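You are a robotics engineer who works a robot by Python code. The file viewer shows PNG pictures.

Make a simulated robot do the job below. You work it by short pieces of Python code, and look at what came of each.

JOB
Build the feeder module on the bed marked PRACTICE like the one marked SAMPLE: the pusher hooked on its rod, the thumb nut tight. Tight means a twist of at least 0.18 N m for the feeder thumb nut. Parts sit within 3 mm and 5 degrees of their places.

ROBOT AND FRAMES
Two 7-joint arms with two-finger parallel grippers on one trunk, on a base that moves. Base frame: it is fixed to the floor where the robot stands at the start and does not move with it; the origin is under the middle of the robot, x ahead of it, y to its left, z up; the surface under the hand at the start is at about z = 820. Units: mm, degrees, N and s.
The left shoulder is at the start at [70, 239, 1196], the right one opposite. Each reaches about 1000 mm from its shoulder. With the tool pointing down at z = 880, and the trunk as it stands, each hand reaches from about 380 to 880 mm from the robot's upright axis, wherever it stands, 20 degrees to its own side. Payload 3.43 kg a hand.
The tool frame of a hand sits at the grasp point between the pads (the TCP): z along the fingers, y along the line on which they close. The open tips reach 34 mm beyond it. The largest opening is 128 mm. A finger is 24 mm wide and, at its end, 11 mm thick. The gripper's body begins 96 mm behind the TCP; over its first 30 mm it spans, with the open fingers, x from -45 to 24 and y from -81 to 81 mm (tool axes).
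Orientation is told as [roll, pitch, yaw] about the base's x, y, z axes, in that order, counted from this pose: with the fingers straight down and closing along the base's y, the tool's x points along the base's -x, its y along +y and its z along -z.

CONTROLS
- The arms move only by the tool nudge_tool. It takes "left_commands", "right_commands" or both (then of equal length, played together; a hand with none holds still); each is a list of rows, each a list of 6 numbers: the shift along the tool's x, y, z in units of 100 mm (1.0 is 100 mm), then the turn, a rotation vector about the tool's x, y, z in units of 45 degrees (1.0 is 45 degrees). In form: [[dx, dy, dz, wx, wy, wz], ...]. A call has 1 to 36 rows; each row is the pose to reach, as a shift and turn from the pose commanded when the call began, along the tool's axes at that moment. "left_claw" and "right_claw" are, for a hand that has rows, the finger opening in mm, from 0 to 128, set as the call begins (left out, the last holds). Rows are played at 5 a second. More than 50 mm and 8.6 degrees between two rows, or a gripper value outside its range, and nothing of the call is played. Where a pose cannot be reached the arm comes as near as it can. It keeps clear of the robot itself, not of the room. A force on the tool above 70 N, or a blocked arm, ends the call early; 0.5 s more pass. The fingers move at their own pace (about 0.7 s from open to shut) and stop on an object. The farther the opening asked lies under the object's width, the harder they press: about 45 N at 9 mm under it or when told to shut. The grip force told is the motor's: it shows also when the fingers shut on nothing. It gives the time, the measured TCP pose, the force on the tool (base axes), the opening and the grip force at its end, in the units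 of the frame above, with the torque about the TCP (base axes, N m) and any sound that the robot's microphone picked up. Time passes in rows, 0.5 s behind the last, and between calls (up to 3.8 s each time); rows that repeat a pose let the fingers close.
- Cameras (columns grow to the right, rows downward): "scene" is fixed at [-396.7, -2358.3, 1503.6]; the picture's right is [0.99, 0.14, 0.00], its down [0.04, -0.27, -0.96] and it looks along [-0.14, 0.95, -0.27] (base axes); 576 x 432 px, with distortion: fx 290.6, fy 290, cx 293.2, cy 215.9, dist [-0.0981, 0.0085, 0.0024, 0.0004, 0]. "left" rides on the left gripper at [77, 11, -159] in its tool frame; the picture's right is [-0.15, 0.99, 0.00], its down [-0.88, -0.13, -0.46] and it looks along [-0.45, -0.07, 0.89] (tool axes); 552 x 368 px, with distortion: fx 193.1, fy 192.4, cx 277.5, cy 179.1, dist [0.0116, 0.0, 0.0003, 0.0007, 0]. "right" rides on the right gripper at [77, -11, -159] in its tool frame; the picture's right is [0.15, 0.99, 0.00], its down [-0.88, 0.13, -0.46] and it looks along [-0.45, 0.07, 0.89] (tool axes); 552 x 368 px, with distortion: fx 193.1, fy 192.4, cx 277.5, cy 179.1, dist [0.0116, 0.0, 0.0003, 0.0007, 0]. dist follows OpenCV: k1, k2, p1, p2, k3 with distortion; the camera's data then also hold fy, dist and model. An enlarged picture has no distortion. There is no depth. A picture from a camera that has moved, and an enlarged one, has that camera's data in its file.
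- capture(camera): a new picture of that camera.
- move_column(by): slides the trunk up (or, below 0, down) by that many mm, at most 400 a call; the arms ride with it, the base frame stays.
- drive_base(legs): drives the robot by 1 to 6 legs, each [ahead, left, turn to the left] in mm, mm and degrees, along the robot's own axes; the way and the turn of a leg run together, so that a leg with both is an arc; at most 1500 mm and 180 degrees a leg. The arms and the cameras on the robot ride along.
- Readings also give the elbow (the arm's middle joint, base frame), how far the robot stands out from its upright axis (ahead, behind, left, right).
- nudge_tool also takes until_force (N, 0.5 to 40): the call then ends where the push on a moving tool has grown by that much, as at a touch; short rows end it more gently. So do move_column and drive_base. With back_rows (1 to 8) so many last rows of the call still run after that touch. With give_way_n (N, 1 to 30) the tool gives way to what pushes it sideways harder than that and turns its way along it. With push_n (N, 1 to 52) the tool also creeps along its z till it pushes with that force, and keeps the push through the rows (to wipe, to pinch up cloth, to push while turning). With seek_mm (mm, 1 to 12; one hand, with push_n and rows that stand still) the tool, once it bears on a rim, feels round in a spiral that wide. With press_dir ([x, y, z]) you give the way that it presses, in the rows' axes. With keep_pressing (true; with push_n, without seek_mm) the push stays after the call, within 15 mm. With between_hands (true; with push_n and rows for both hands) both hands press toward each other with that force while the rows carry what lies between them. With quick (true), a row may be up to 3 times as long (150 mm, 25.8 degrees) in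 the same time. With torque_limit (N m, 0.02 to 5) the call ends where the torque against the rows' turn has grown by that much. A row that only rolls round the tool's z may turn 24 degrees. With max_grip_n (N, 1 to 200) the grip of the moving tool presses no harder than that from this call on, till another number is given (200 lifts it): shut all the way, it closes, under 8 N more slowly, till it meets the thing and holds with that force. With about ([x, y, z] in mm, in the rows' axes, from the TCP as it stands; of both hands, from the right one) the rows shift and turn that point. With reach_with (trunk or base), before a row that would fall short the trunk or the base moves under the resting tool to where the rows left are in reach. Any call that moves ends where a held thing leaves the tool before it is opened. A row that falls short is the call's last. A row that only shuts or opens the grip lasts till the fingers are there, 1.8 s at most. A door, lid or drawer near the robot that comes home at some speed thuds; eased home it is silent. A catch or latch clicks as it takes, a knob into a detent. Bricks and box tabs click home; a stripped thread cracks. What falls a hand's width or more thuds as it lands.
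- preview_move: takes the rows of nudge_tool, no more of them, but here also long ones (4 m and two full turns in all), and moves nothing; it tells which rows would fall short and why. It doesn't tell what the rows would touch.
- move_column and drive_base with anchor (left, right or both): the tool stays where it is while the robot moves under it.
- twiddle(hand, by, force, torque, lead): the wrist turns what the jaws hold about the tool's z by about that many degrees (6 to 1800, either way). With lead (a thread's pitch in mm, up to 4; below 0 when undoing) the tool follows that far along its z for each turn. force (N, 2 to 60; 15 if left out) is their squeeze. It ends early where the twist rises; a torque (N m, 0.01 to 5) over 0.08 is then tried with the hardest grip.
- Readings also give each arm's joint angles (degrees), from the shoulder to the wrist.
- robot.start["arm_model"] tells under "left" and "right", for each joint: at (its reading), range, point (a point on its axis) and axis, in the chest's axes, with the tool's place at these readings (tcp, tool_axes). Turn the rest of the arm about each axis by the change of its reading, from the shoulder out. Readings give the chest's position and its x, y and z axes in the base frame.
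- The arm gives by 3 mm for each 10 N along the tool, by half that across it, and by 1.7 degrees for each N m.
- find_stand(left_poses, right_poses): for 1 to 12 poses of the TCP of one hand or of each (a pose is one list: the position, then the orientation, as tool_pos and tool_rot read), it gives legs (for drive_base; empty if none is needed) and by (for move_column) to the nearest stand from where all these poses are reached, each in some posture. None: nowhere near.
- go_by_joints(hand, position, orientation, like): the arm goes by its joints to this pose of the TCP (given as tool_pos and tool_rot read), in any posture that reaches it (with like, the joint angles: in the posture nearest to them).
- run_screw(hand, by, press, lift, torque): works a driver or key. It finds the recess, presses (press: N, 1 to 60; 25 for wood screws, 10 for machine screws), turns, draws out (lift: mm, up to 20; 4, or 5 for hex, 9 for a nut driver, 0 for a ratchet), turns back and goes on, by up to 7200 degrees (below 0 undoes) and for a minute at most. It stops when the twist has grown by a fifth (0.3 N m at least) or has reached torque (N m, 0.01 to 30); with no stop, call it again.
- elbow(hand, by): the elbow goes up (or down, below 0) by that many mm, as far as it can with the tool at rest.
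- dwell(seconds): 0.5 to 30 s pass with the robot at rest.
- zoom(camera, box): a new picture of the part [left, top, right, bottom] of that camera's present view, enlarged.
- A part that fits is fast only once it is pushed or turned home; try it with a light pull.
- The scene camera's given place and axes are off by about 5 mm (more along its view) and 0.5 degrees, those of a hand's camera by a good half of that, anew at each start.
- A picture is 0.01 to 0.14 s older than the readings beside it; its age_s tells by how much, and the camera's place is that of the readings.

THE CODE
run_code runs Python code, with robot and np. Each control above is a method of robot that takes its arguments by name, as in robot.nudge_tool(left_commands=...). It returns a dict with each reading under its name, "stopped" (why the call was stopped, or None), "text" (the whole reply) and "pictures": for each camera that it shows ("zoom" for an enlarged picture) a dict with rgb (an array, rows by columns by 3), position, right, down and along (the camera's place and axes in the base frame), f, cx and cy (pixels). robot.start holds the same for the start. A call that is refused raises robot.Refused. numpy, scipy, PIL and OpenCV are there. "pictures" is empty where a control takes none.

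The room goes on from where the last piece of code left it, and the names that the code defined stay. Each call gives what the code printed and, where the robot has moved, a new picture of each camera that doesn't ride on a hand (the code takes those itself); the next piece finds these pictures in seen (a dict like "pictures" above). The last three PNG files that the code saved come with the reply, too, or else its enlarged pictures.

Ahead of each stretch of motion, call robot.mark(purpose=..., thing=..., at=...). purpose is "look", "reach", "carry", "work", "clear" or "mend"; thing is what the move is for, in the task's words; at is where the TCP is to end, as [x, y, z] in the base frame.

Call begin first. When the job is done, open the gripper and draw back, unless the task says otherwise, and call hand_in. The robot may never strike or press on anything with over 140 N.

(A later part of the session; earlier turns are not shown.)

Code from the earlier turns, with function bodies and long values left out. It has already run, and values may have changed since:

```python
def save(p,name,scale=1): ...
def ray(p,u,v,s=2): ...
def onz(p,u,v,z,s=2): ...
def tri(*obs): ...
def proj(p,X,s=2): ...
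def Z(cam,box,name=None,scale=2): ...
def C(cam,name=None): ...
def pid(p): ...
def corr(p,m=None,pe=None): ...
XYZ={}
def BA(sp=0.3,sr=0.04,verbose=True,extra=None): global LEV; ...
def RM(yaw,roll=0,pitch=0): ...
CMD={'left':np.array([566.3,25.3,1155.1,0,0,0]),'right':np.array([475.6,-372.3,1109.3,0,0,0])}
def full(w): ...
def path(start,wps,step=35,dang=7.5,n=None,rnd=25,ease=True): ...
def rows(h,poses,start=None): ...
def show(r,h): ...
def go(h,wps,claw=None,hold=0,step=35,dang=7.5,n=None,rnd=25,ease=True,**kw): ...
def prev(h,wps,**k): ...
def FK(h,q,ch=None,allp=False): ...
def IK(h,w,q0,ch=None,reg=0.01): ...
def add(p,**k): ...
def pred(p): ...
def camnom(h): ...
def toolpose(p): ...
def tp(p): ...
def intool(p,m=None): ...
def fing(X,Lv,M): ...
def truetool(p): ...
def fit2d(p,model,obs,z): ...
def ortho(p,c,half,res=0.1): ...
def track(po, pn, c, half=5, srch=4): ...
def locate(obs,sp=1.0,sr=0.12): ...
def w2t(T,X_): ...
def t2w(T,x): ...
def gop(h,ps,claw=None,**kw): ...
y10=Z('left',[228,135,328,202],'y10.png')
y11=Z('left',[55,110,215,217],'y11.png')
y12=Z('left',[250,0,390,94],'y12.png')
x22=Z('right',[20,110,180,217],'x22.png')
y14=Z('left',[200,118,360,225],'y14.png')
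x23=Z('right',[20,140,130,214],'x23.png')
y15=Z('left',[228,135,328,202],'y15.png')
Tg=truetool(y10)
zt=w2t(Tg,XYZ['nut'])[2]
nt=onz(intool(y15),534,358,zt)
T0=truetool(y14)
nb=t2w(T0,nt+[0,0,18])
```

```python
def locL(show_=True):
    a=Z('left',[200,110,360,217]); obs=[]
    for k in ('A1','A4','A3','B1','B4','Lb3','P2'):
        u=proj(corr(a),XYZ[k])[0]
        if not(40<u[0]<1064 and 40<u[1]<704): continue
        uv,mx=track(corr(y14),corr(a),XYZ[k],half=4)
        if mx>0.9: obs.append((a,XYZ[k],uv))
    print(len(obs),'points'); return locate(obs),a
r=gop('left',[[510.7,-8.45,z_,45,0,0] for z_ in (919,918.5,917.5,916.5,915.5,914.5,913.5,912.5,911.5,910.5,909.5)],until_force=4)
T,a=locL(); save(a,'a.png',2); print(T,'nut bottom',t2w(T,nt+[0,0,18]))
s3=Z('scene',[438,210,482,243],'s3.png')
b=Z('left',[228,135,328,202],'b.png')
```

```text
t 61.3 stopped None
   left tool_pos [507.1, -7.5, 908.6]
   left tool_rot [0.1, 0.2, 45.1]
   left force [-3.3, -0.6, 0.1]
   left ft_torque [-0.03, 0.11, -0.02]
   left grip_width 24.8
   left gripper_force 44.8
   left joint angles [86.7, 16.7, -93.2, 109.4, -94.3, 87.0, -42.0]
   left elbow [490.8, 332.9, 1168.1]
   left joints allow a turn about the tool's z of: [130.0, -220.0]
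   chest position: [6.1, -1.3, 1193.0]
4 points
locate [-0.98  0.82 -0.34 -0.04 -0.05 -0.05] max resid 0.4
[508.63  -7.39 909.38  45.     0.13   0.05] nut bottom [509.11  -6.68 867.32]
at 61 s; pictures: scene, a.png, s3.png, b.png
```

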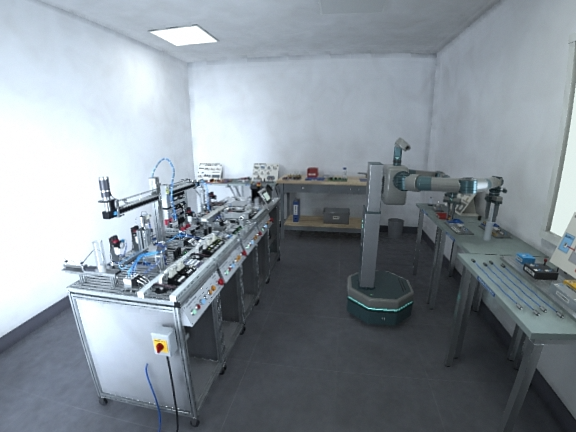

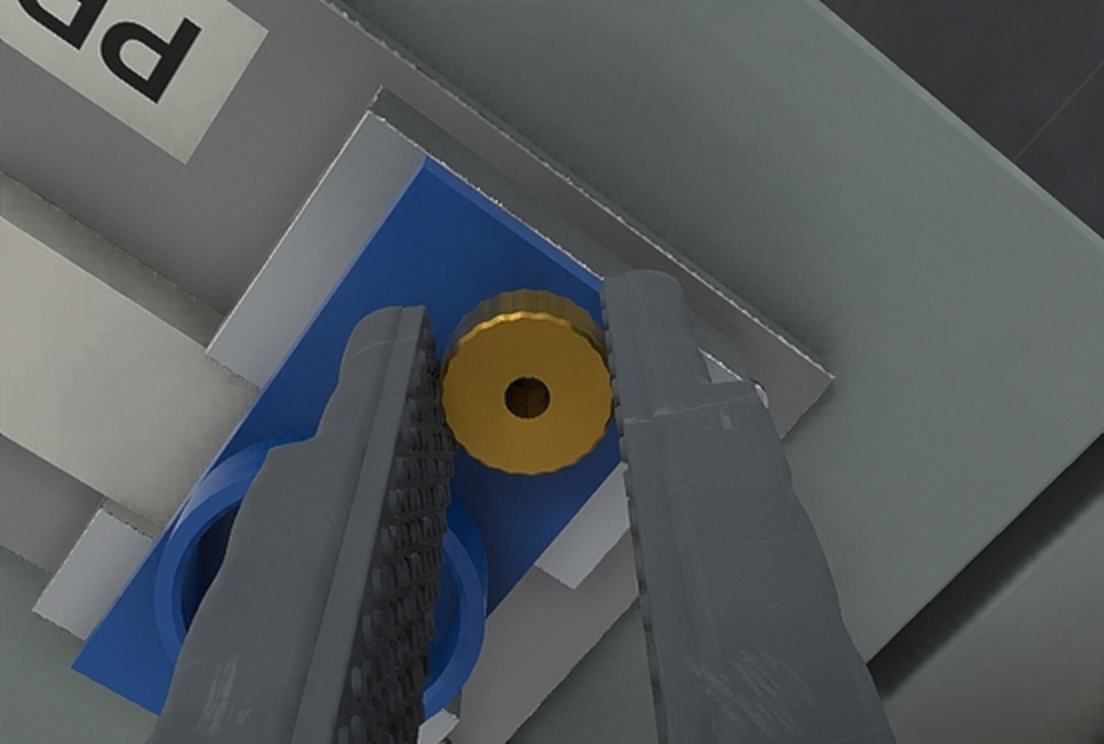

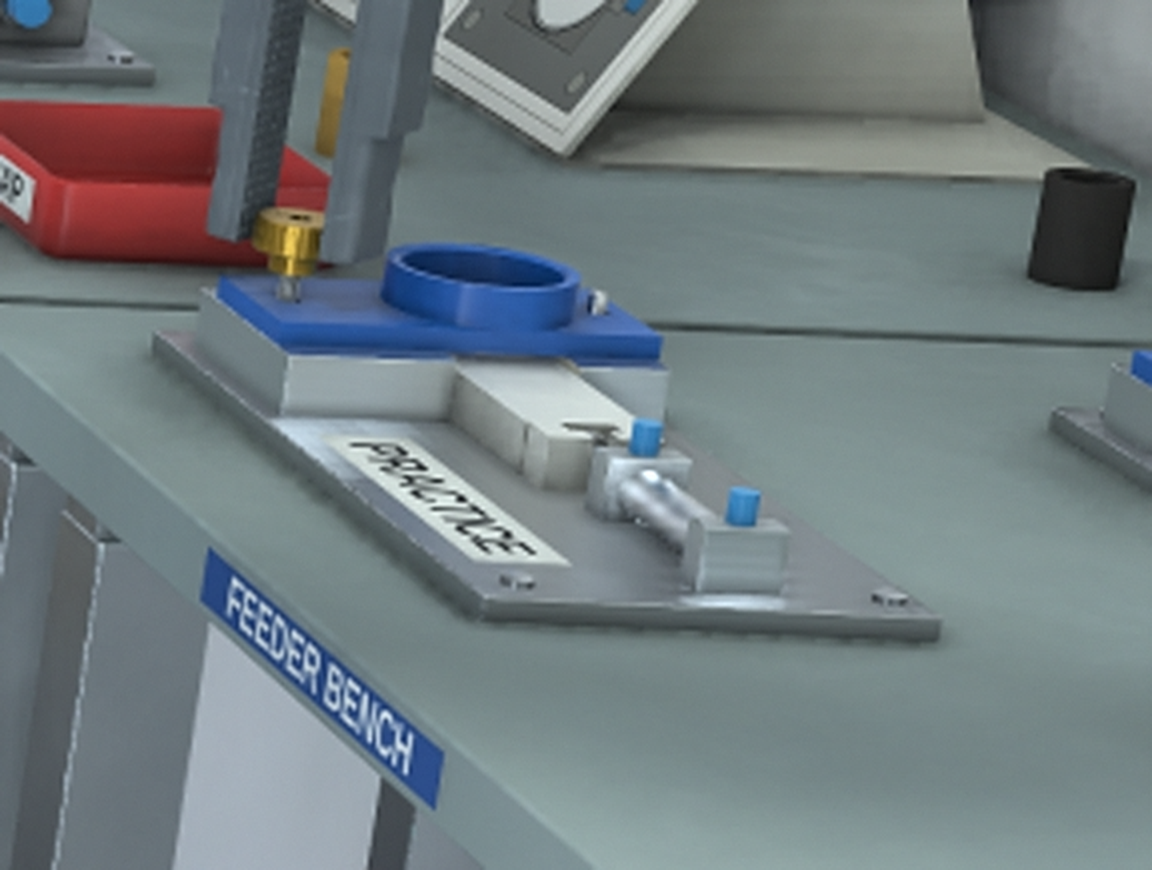

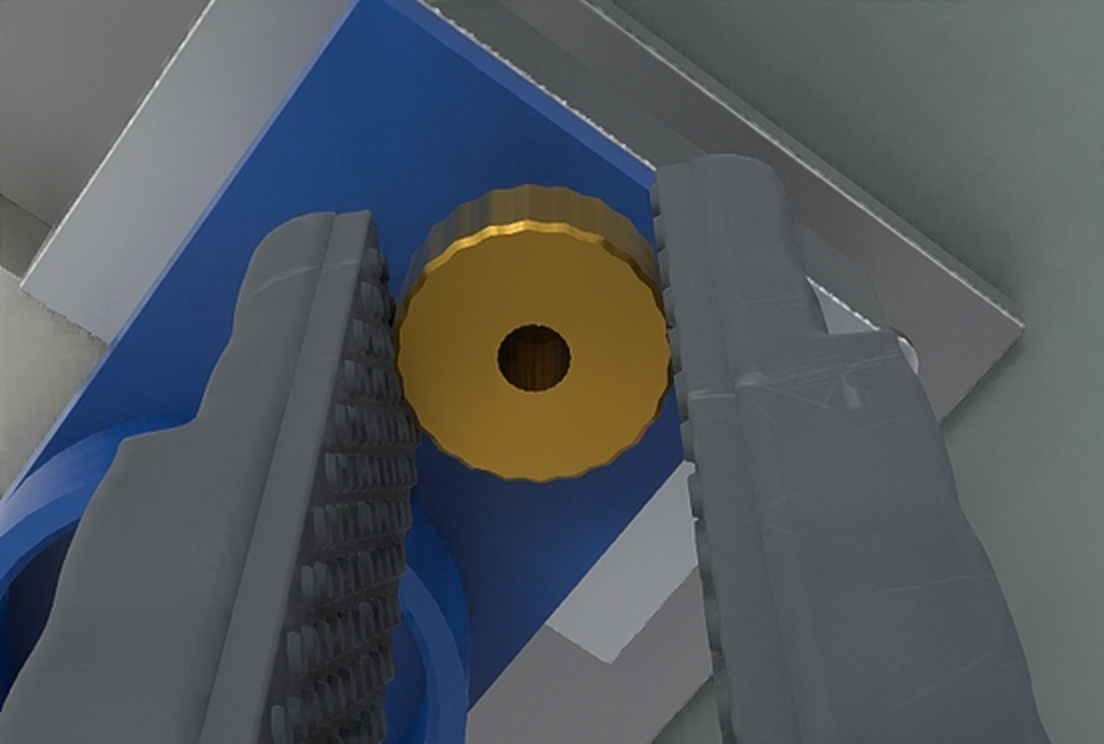

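```python
r=gop('left',[[510.1,-8.7,z_,45,0,0] for z_ in np.arange(908.5,898.4,-1.0)],until_force=4)
T,a=locL(); print(T,'nut bottom',t2w(T,nt+[0,0,18]))
s3=Z('scene',[438,210,482,243],'s3.png')
b=Z('left',[228,135,328,202],'b.png')
```

```text
!! stopped; CMD must be resynced
t 63.7 stopped stopped in row 10 (left hand): the force on the tool changed by as much as was asked; the commanded pose now lies on the row's line, as far along as the tool got
   left tool_pos [507.0, -8.6, 903.6]
   left tool_rot [0.0, 0.1, 45.1]
   left force [-0.4, -0.2, -0.3]
   left ft_torque [-0.04, -0.03, -0.02]
   left grip_width 24.8
   left gripper_force 45.3
   left joint angles [86.3, 16.6, -93.6, 109.5, -95.1, 86.8, -41.7]
   left elbow [489.9, 331.5, 1165.8]
   left joints allow a turn about the tool's z of: [130.0, -220.0]
   chest position: [6.5, -1.2, 1192.9]
   stopped in row 10 (left hand): the force on the tool changed by as much as was asked; the commanded pose now lies on the row's line, as far along as the tool got
4 points
locate [ 0.5  -0.22 -0.44  0.01  0.03  0.02] max resid 0.3
[508.24  -7.85 903.74  45.12   0.07   0.03] nut bottom [508.75  -7.17 861.67]
at 64 s; pictures: scene, s3.png, b.png
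```

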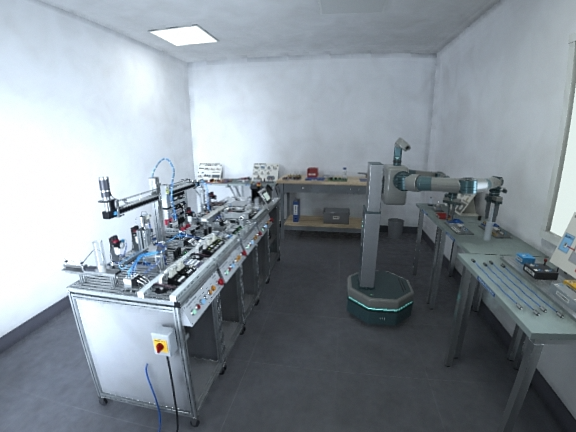

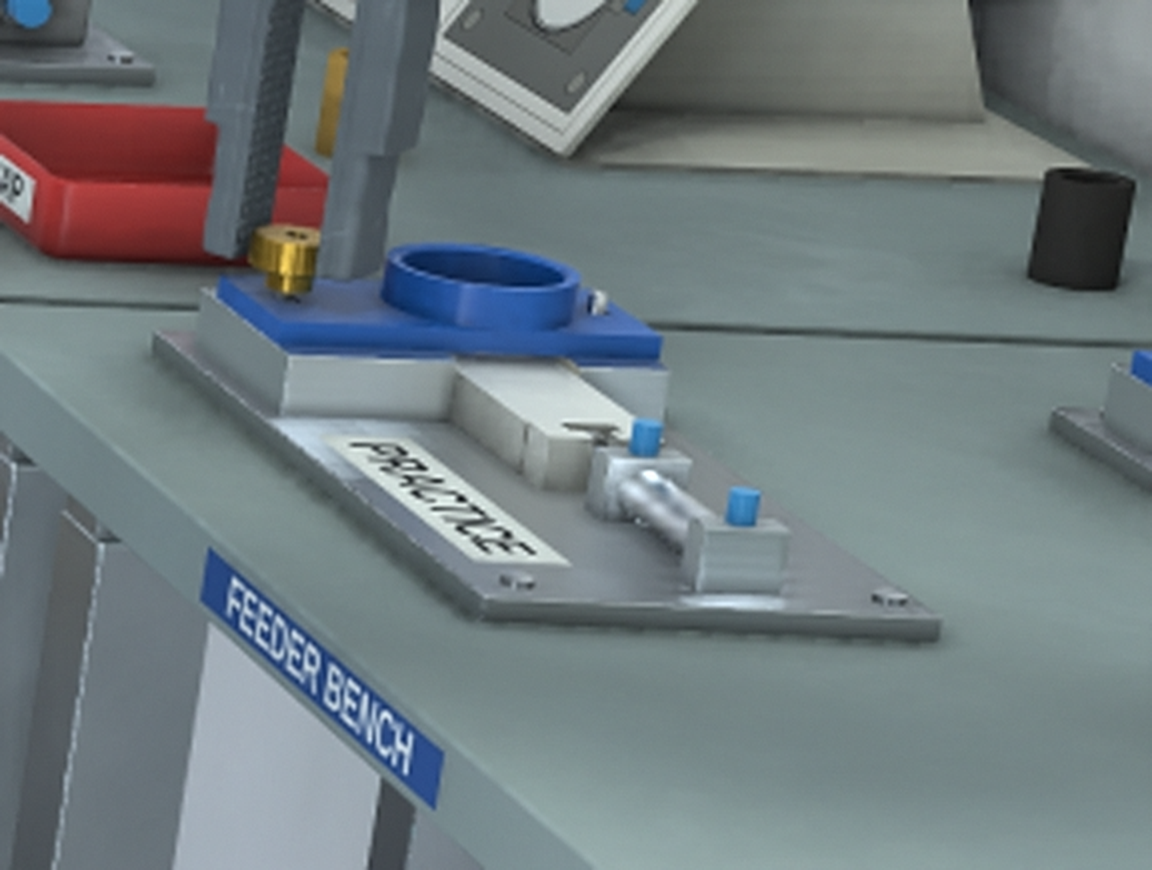

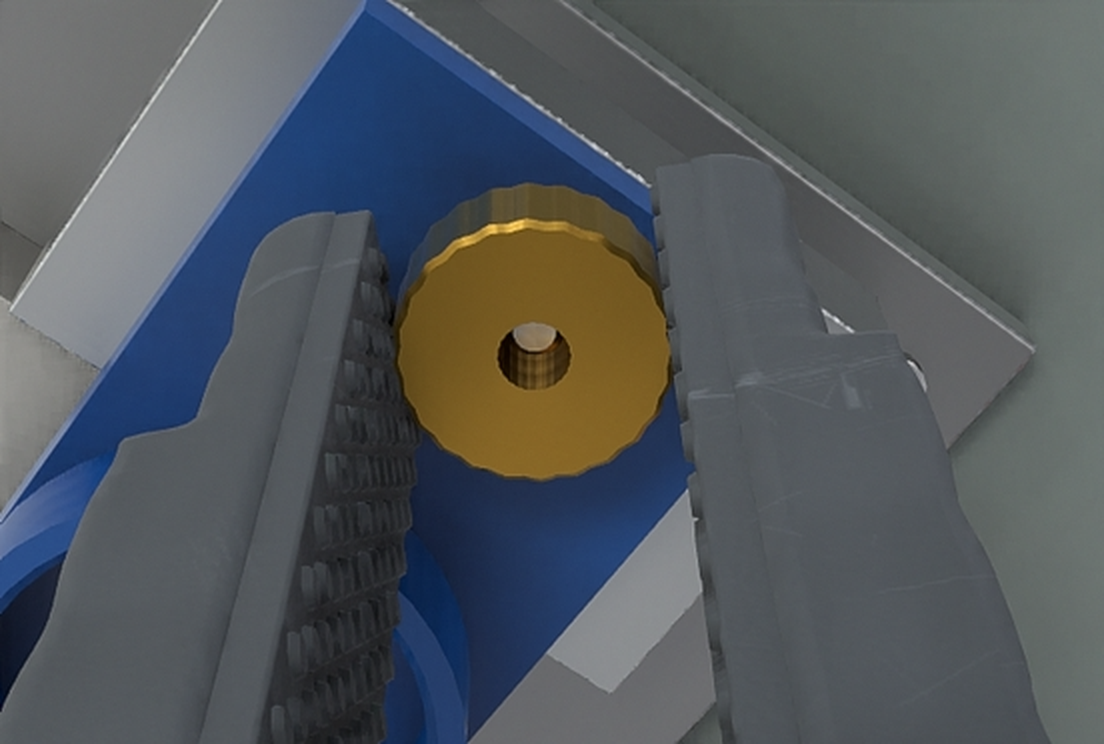

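```python
CMD['left']=np.array([510.1,-8.7,904.3,45,0,0])
robot.mark(purpose='work',thing='thumb nut',at=[508.3,-7.8,899.5])
r=robot.twiddle(hand='left',by=360,force=15,torque=0.3,lead=1.0); show(r,'left')
b1=Z('left',[228,135,328,202],'b.png'); print(tp(b1))
s4=Z('scene',[438,210,482,243],'s3.png')
```

```text
t 93.1 stopped None
   left tool_pos [506.6, -6.4, 905.9]
   left tool_rot [0.7, 0.9, -23.4]
   left force [-0.7, 0.7, -0.4]
   left ft_torque [-0.02, 0.0, -0.01]
   left grip_width 59.8
   left gripper_force 0.1
   left joint angles [84.7, 16.3, -91.3, 108.9, -95.4, 90.0, -110.7]
   left elbow [489.1, 327.4, 1154.2]
   chest position: [6.4, -1.3, 1193.0]
   fingers rolled: 360.0
   strokes: 5
[508.08  -5.84 904.9  -23.45   0.82   0.8 ]
at 93 s; pictures: scene, b.png, s3.png
```

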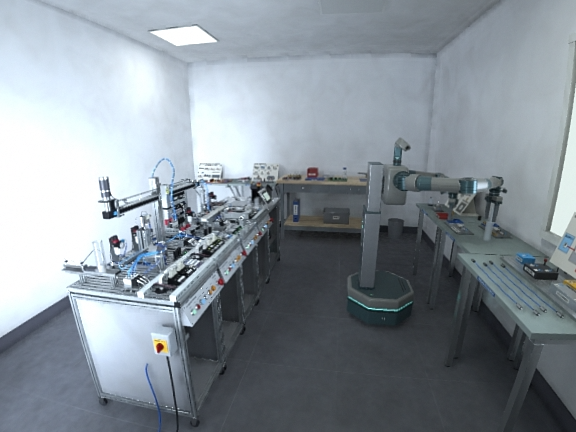

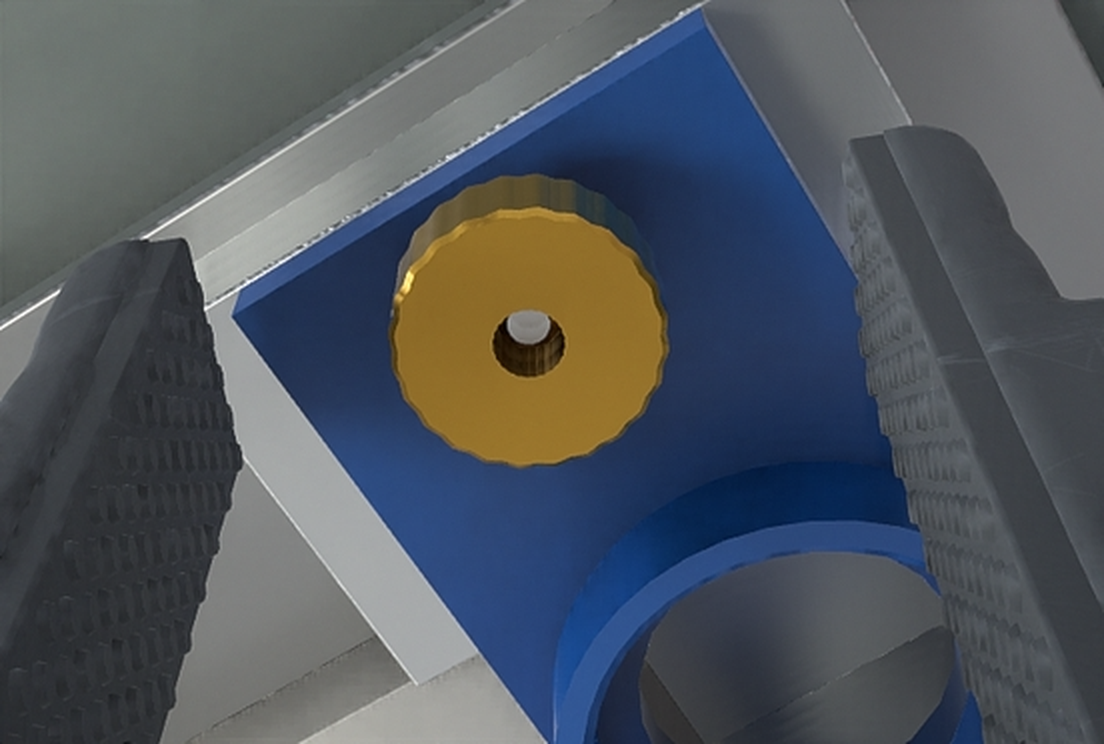

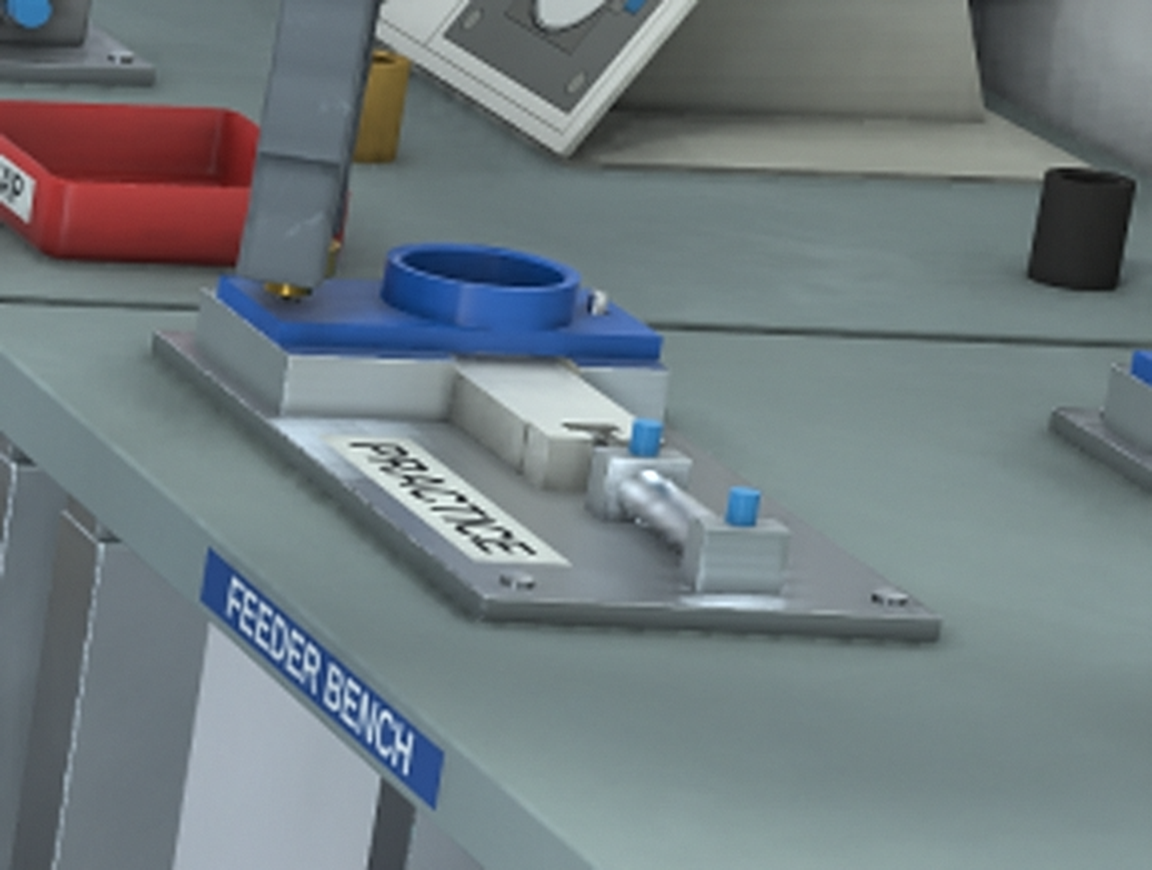

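```python
a=Z('left',[180,90,400,237],'a.png'); pred(a)
```

```text
{'A1': (306, 387), 'A2': (606, 204), 'A3': (710, 390), 'A4': (428, 545), 'B1': (505, 646), 'B2': (777, 507), 'B3': (821, 585), 'B4': (556, 713), 'P2': (657, 117), 'Lb2': (265, 406), 'Lb3': (329, 487), 'stud': (477, 380), 'pin': (679, 665), 'head': (291, 667), 'nut': (1018, 727), 'P3': (871, 525), 'q1': (500, 570), 'q4': (578, 677), 'c1': (136, 730), 'c2': (169, 712), 'q2': (187, 741), 'q6': (236, 711), 'qs3': (261, 738), 'g1': (821, 698), 'gp': (693, 723), 'gs': (472, 402), 'g4': (567, 277), 'g3': (320, 425)}
at 93 s; pictures: a.png
```

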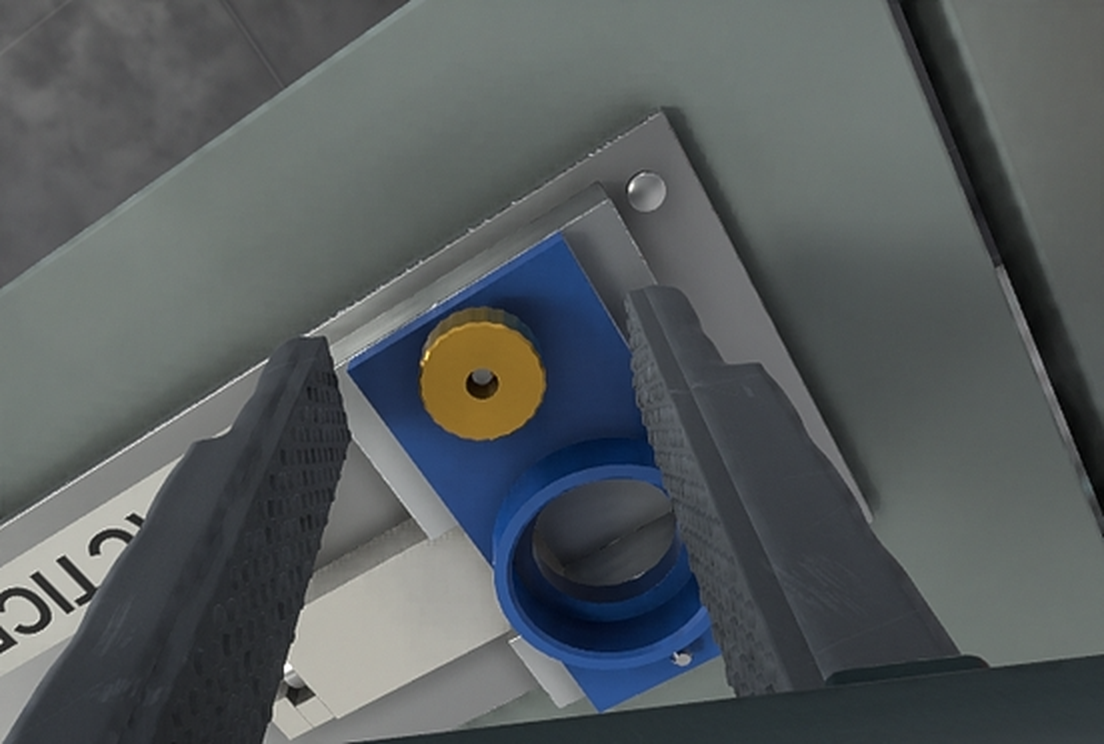

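```python
y16=a
T=locate([(a,XYZ[k],uv) for k,uv in dict(A2=(610,198),A4=(432,541),B1=(509,642),B4=(560,709),P2=(661,110),pin=(683,660),P3=(875,521)).items()]); print(T)
o,d=ray(corr(b1),529,343.5); S=XYZ['stud']; s_=np.dot(S[:2]-o[:2],d[:2])/np.dot(d[:2],d[:2]); print('nut top',o+s_*d)
CMD['left']=T.copy()
robot.mark(purpose='work',thing='thumb nut',at=[508.5,-7.4,899.5])
r=go('left',[[508.5,-7.4,902.0,42,0,0]],claw=36,dang=7.5)
T,a=locL(); print(T); save(a,'a.png',2)
```

```text
locate [-0.69  0.93  0.32 -0.05 -0.07  0.06] max resid 0.7
[508.56  -7.18 905.08 -23.54   0.78   0.75]
nut top [508.65  -7.21 878.47]
t 95.6 stopped None
   left tool_pos [506.9, -6.0, 904.1]
   left tool_rot [0.1, 0.0, 41.9]
   left force [0.7, 0.1, -1.4]
   left ft_torque [0.05, 0.01, 0.02]
   left grip_width 35.8
   left gripper_force 0.1
   left joint angles [82.0, 16.9, -88.6, 109.8, -97.8, 91.7, -45.4]
   left elbow [486.1, 334.0, 1138.4]
   left joints allow a turn about the tool's z of: [120.0, -220.0]
   chest position: [6.4, -1.2, 1193.0]
5 points
locate [-0.25  0.14 -0.61 -0.   -0.02 -0.04] max resid 0.4
[507.76  -6.08 902.96  41.84  -0.07  -0.1 ]
at 96 s; pictures: scene, a.png
```

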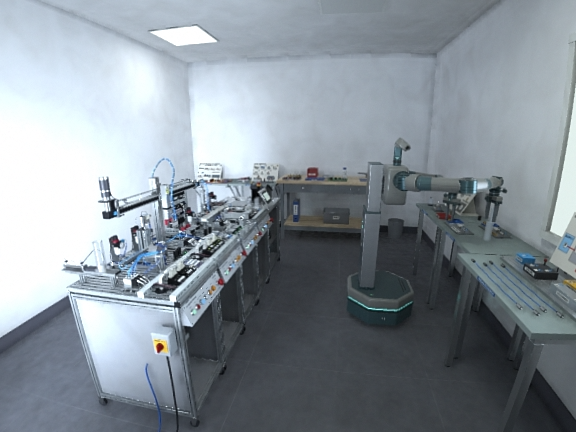

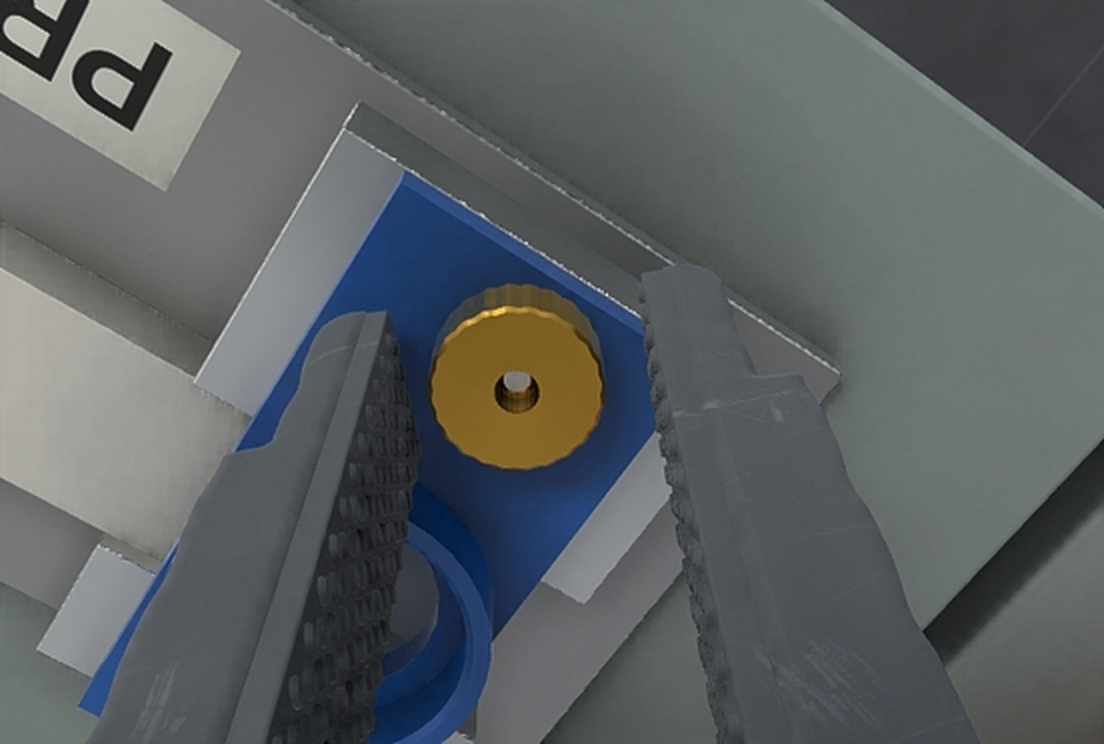

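```python
r=gop('left',[[509.3,-8.7,900.7,42,0,0]])
T,a=locL(); print(T)
r=robot.twiddle(hand='left',by=1500,force=15,torque=0.3,lead=1.0); show(r,'left')
b2=Z('left',[228,135,328,202],'b.png'); print(tp(b2))
a=Z('left',[180,90,400,237],'a.png'); pred(a)
s4=Z('scene',[438,210,482,243],'s3.png')
```

```text
t 96.2 stopped None
   left tool_pos [508.0, -6.9, 901.0]
   left tool_rot [-0.1, 0.0, 41.7]
   left force [-0.3, 0.0, 0.7]
   left ft_torque [-0.01, -0.02, 0.01]
   left grip_width 35.8
   left gripper_force 0.1
   left joint angles [81.9, 16.9, -88.7, 109.7, -98.0, 91.6, -45.6]
   left elbow [485.6, 332.6, 1135.6]
   left joints allow a turn about the tool's z of: [120.0, -220.0]
   chest position: [6.4, -1.2, 1193.0]
4 points
locate [-0.11  0.36 -0.56 -0.02 -0.01 -0.01] max resid 0.3
[508.62  -6.01 901.1   41.8   -0.03  -0.1 ]
t 159.1 stopped None
   left tool_pos [507.1, -7.2, 901.3]
   left tool_rot [-0.8, 0.3, -67.3]
   left force [-4.2, -0.4, -1.3]
   left ft_torque [-0.04, 0.12, -0.02]
   left grip_width 39.5
   left gripper_force 0.0
   left joint angles [83.0, 16.7, -90.1, 109.0, -96.4, 90.1, -155.1]
   left elbow [486.6, 330.2, 1141.1]
   chest position: [5.9, -1.2, 1193.0]
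   fingers rolled: 1062.0
   strokes: 12
[507.49  -7.47 900.42 -67.33  -0.76   0.18]
{'A1': (405, 480), 'A2': (485, 148), 'A3': (721, 212), 'A4': (608, 526), 'B1': (751, 558), 'B2': (887, 254), 'B3': (1004, 285), 'B4': (852, 581), 'P2': (483, 33), 'Lb2': (410, 509), 'Lb3': (510, 532), 'stud': (491, 382), 'pin': (911, 467), 'head': (603, 692), 'P3': (1026, 183), 'q1': (654, 513), 'q4': (811, 549), 'g1': (1059, 405), 'g2': (927, 637), 'gp': (946, 519), 'gs': (484, 409), 'g4': (458, 254), 'g3': (394, 518)}
at 159 s; pictures: scene, b.png, a.png, s3.png
```

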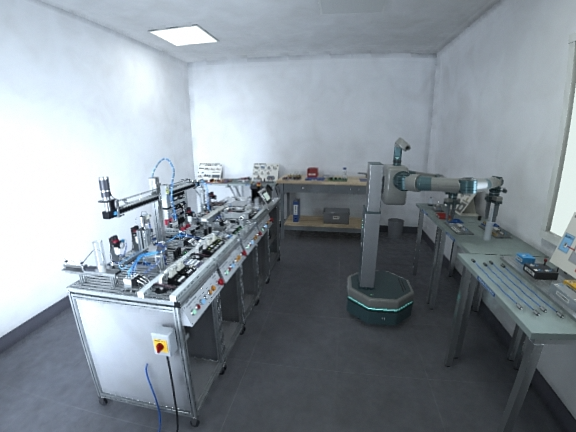

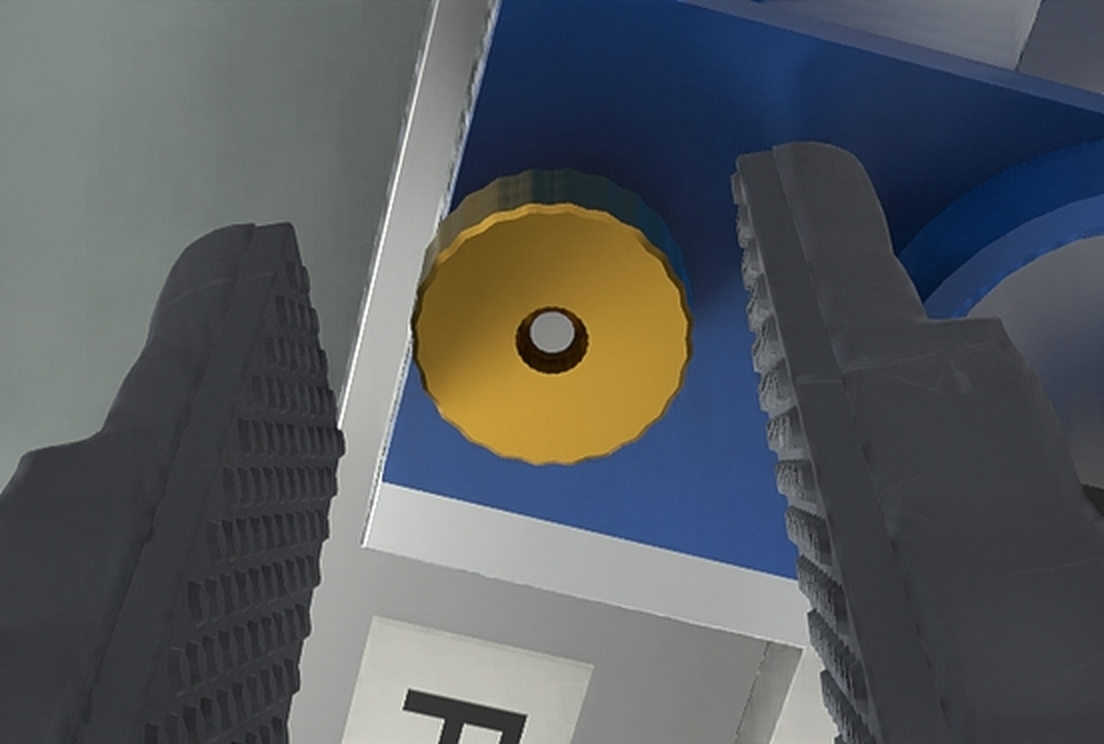

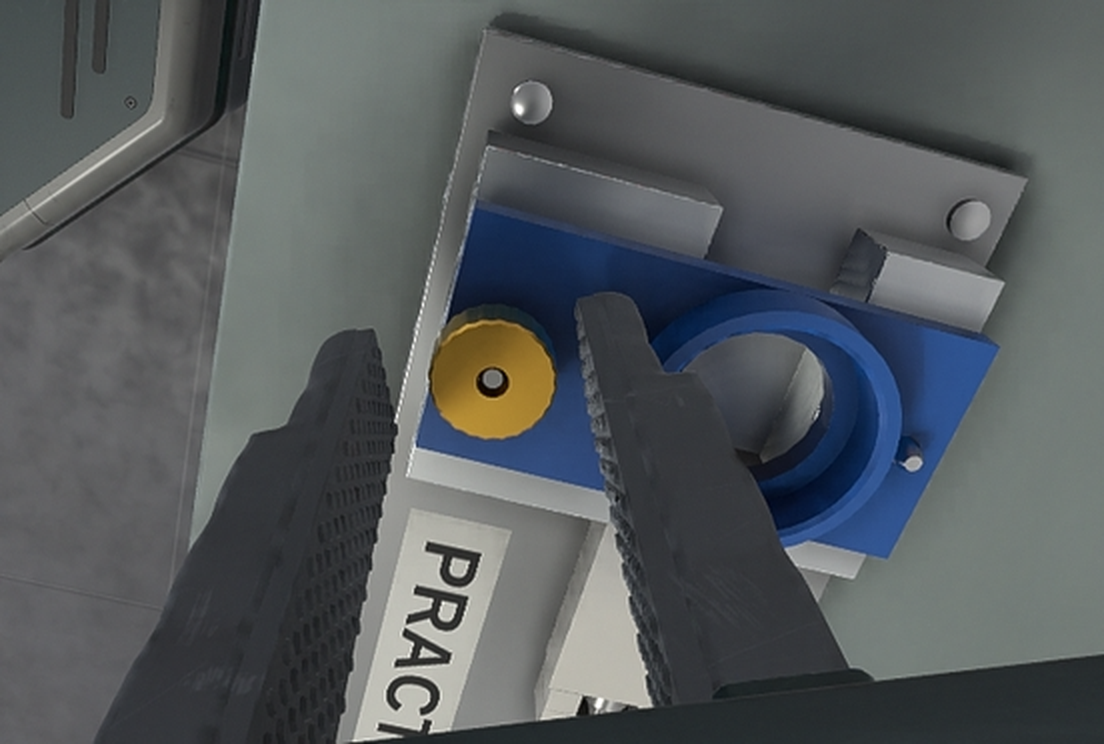

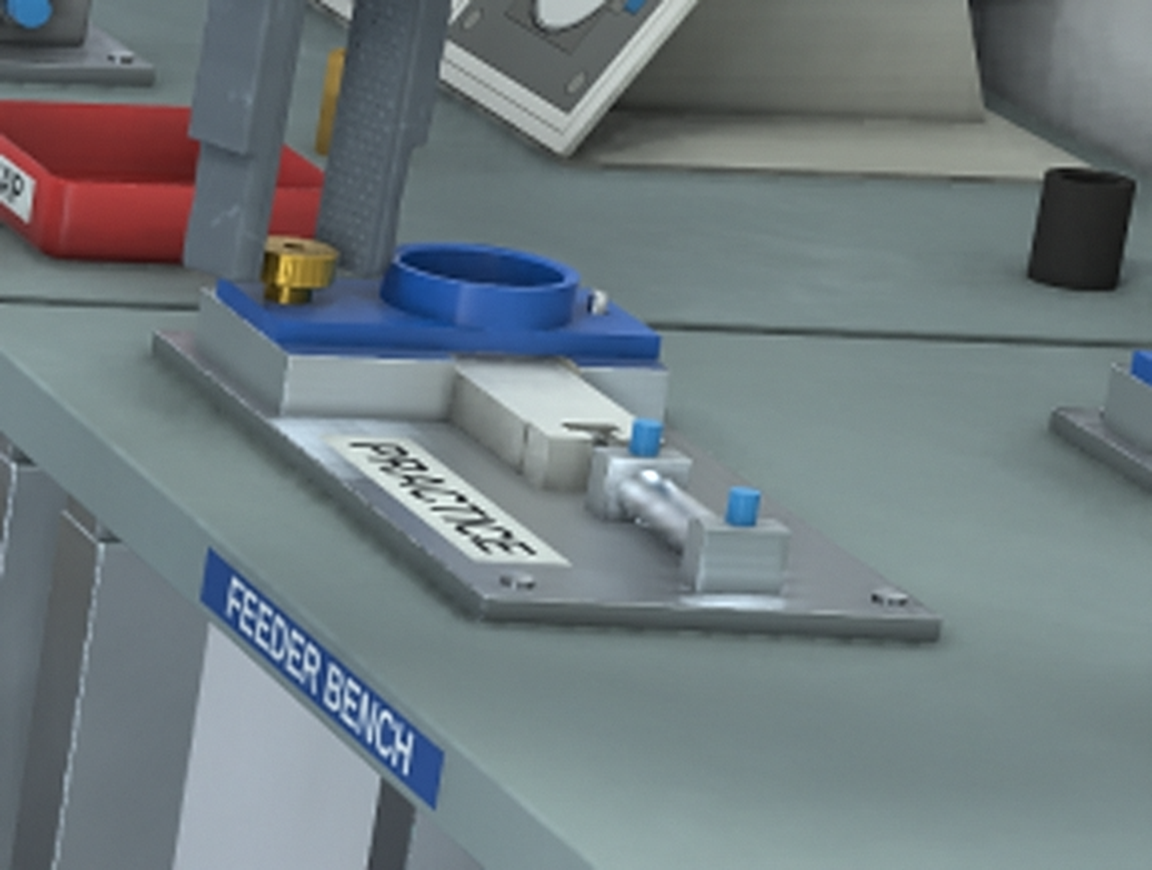

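```python
print(r['text']); print({k:v for k,v in r.items() if not k.startswith(('left_','right_','text','pictures'))})
y17=a
T=locate([(a,XYZ[k],uv) for k,uv in dict(A1=(406,476),A2=(487,144),A3=(722,208),B2=(888,250),B3=(1005,281),B4=(853,578),P2=(485,29),Lb2=(411,508),Lb3=(511,530),pin=(912,464),P3=(1027,179)).items()]); print(T)
o,d=ray(corr(b2),552,340); S=XYZ['stud']; s_=np.dot(S[:2]-o[:2],d[:2])/np.dot(d[:2],d[:2]); print('nut top',o+s_*d, 'stud',onz(corr(b2),552,331,S[2]))
# sample: stud depth under nut top
o1,d1=ray(corr(y11),316,407); print('sample nut top at z=875.4',onz(corr(y11),316,407,875.4),'stud',onz(corr(y11),330,399,S[2]))
```

```text
t: 159.1
left_tool_pos: [507.1, -7.2, 901.3]
left_tool_rot: [-0.8, 0.3, -67.3]
left_force: [-4.2, -0.4, -1.3]
left_mean force: [-1.84, 0.41, 0.06]
left_ft_torque: [-0.04, 0.12, -0.02]
left_grip_width: 39.5
left_gripper_force: 0.0
left_joint angles: [83.0, 16.7, -90.1, 109.0, -96.4, 90.1, -155.1]
left_elbow: [486.6, 330.2, 1141.1]
right_tool_pos: [658.4, -332.4, 997.4]
right_tool_rot: [0.1, -0.2, -172.5]
right_force: [0.7, 0.4, -0.3]
right_mean force: [0.04, 0.05, -0.18]
right_ft_torque: [-0.02, 0.0, -0.02]
right_grip_width: 71.3
right_gripper_force: 0.1
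right_joint angles: [96.8, 47.2, -93.9, 89.2, 94.4, -91.1, -145.8]
right_elbow: [383.0, -532.1, 1226.1]
trunk travel left (down, up): [-673.0, 267.0]
robot x, y, heading: [0.6, 2.0, 0.0]
stands out: [759.0, 299.0, 387.0, 609.0]
chest position: [5.9, -1.2, 1193.0]
chest axes: [[1.0, 0.0, -0.0041], [0.0, 1.0, 0.0012], [0.0041, -0.0012, 1.0]]
fingers rolled: 1062.0
strokes: 12
{'stopped': None, 't': 159.1, 'trunk travel left (down, up)': [-673.0, 267.0], 'robot x, y, heading': [0.6, 2.0, 0.0], 'stands out': [759.0, 299.0, 387.0, 609.0], 'chest position': [5.9, -1.2, 1193.0], 'chest axes': [[1.0, 0.0, -0.0041], [0.0, 1.0, 0.0012], [0.0041, -0.0012, 1.0]], 'fingers rolled': 1062.0, 'strokes': 12}
locate [-0.37  0.77  0.07  0.01  0.03  0.01] max resid 1.3
[507.38  -8.22 900.7  -67.33  -0.73   0.18]
nut top [508.72  -7.38 875.51] stud [508.71  -7.44 873.23]
sample nut top at z=875.4 [768.42 -58.55 875.4 ] stud [768.43 -58.67 873.23]
at 159 s; pictures: none, as the robot has not moved
```

```python
CMD['left']=T+np.array([0.4,0,0,0,0,0])
robot.mark(purpose='work',thing='thumb nut',at=[508.6,-7.4,899.3])
r=go('left',[[508.9,-8.2,898.8,35,0,0]],claw=35,dang=7.8)
T,a=locL(); print(T); save(a,'a.png',2)
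```

```text
t 162.6 stopped None
   left tool_pos [510.6, -7.3, 898.3]
   left tool_rot [0.2, 0.0, 35.1]
   left force [0.7, 0.0, 0.9]
   left ft_torque [-0.02, -0.03, 0.02]
   left grip_width 34.7
   left gripper_force 0.0
   left joint angles [78.7, 16.6, -85.4, 109.0, -100.0, 94.8, -53.3]
   left elbow [480.9, 328.8, 1115.0]
   left joints allow a turn about the tool's z of: [120.0, -230.0]
   chest position: [6.4, -1.3, 1193.0]
5 points
locate [-0.54  1.08  0.62 -0.07 -0.04 -0.  ] max resid 0.4
[511.27  -6.61 897.95  35.14   0.04  -0.09]
at 163 s; pictures: scene, a.png
```

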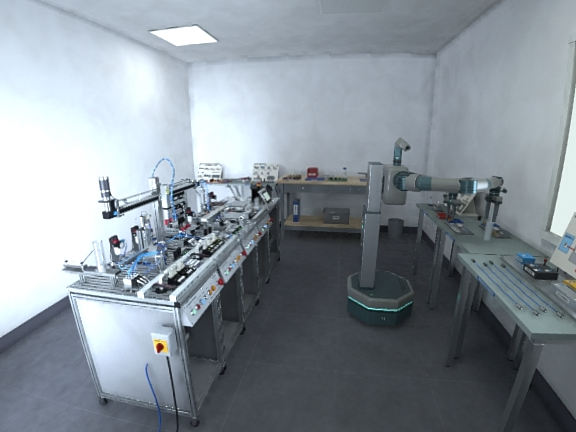

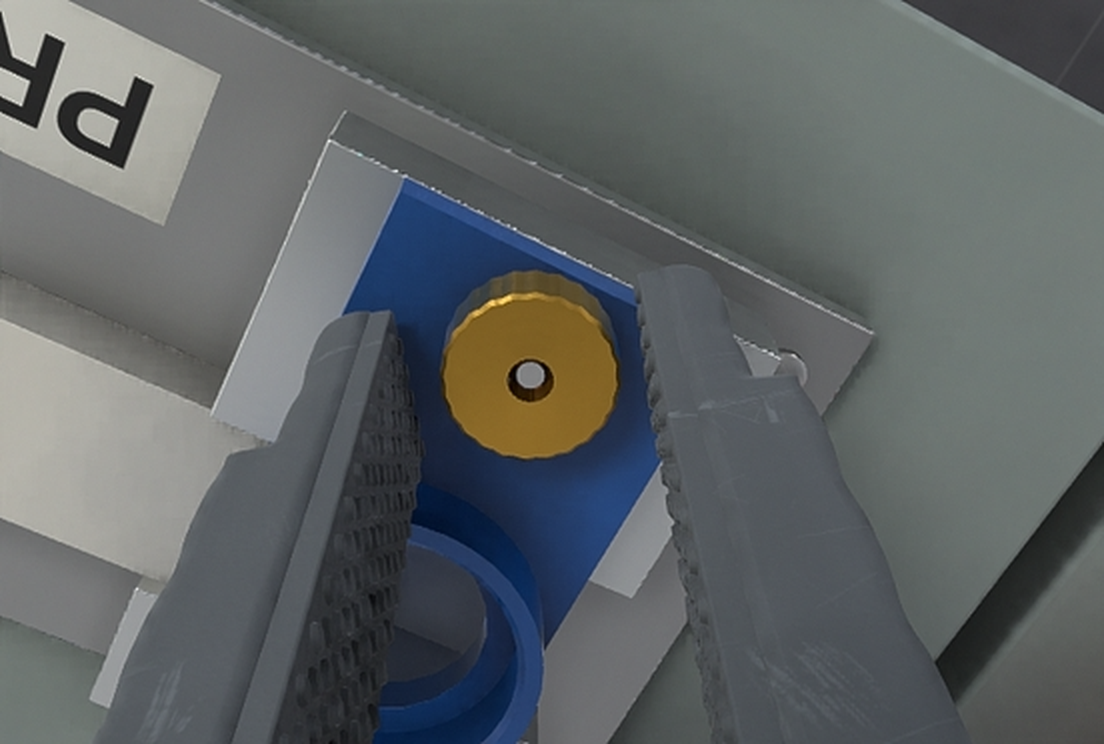

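```python
r=gop('left',[[506.3,-9.2,899.3,35,0,0]])
T,a=locL(); print(T)
n0=Z('left',[228,135,328,202],'n0.png')
c0=CMD['left'].copy()
r=gop('left',[c0,c0],claw=0,max_grip_n=30)
tq0=np.array(r['left_ft_torque'])
r=gop('left',[c0-np.array([0,0,0,2*i,0,0]) for i in range(1,37)],torque_limit=0.3)
print(r['text'])
n1=Z('left',[228,135,328,202],'n1.png'); print(tp(n1))
```

```text
t 163.2 stopped None
   left tool_pos [506.5, -8.7, 898.6]
   left tool_rot [0.1, -0.1, 35.0]
   left force [-0.6, 0.3, -1.1]
   left ft_torque [0.0, -0.03, 0.03]
   left grip_width 34.7
   left gripper_force 0.0
   left joint angles [78.8, 16.5, -85.3, 109.4, -99.9, 94.9, -52.9]
   left elbow [481.2, 330.8, 1114.7]
   left joints allow a turn about the tool's z of: [120.0, -230.0]
   chest position: [6.3, -1.3, 1193.0]
3 points
locate [ 0.97  0.69  0.04 -0.04  0.06 -0.  ] max resid 0.4
[508.54  -8.06 899.13  35.04   0.05  -0.2 ]
t 164.2 stopped None
   left tool_pos [506.1, -8.3, 898.7]
   left tool_rot [0.1, -0.2, 35.2]
   left force [1.1, 0.9, 0.1]
   left ft_torque [0.04, -0.02, 0.0]
   left grip_width 23.5
   left gripper_force 26.5
   left joint angles [78.9, 16.4, -85.4, 109.5, -100.1, 95.0, -52.7]
   left elbow [482.7, 327.5, 1111.8]
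   left joints allow a turn about the tool's z of: [120.0, -230.0]
   chest position: [6.4, -1.2, 1193.0]
!! stopped; CMD must be resynced
t 170.3 stopped stopped in row 19 (left hand): the torque grew by the amount asked; the commanded pose is now the measured one
   left tool_pos [506.7, -7.0, 898.4]
   left tool_rot [0.5, -0.5, 0.3]
   left force [1.8, -0.8, 0.4]
   left ft_torque [-0.02, 0.04, -0.15]
   left grip_width 23.5
   left gripper_force 27.0
   left joint angles [80.5, 16.5, -87.5, 109.7, -99.2, 93.2, -87.1]
   left elbow [483.3, 330.6, 1125.0]
   left joints allow a turn about the tool's z of: [80.0, -260.0]
   chest position: [6.5, -1.1, 1193.0]
   stopped in row 19 (left hand): the torque grew by the amount asked; the commanded pose is now the measured one
t: 170.3
left_tool_pos: [506.7, -7.0, 898.4]
left_tool_rot: [0.5, -0.5, 0.3]
left_force: [1.8, -0.8, 0.4]
left_ft_torque: [-0.02, 0.04, -0.15]
left_grip_width: 23.5
left_gripper_force: 27.0
left_joint angles: [80.5, 16.5, -87.5, 109.7, -99.2, 93.2, -87.1]
left_elbow: [483.3, 330.6, 1125.0]
right_tool_pos: [658.7, -332.2, 997.3]
right_tool_rot: [0.1, -0.2, -172.4]
right_force: [0.0, 0.1, 0.3]
right_ft_torque: [0.01, -0.03, 0.0]
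right_grip_width: 71.3
right_gripper_force: 0.1
right_joint angles: [96.8, 47.2, -93.9, 89.3, 94.4, -91.1, -145.8]
right_elbow: [383.0, -532.1, 1226.1]
left joints allow a turn about the tool's z of: [80.0, -260.0]
trunk travel left (down, up): [-673.0, 267.0]
robot x, y, heading: [0.7, 2.0, 0.0]
stands out: [760.0, 299.0, 388.0, 609.0]
chest position: [6.5, -1.1, 1193.0]
chest axes: [[1.0, 0.0, -0.0046], [0.0, 1.0, 0.0011], [0.0046, -0.0011, 1.0]]
stopped in row 19 (left hand): the torque grew by the amount asked; the commanded pose is now the measured one
[506.67  -6.73 898.79   0.12   0.39  -0.42]
at 170 s; pictures: scene, n0.png, n1.png
```

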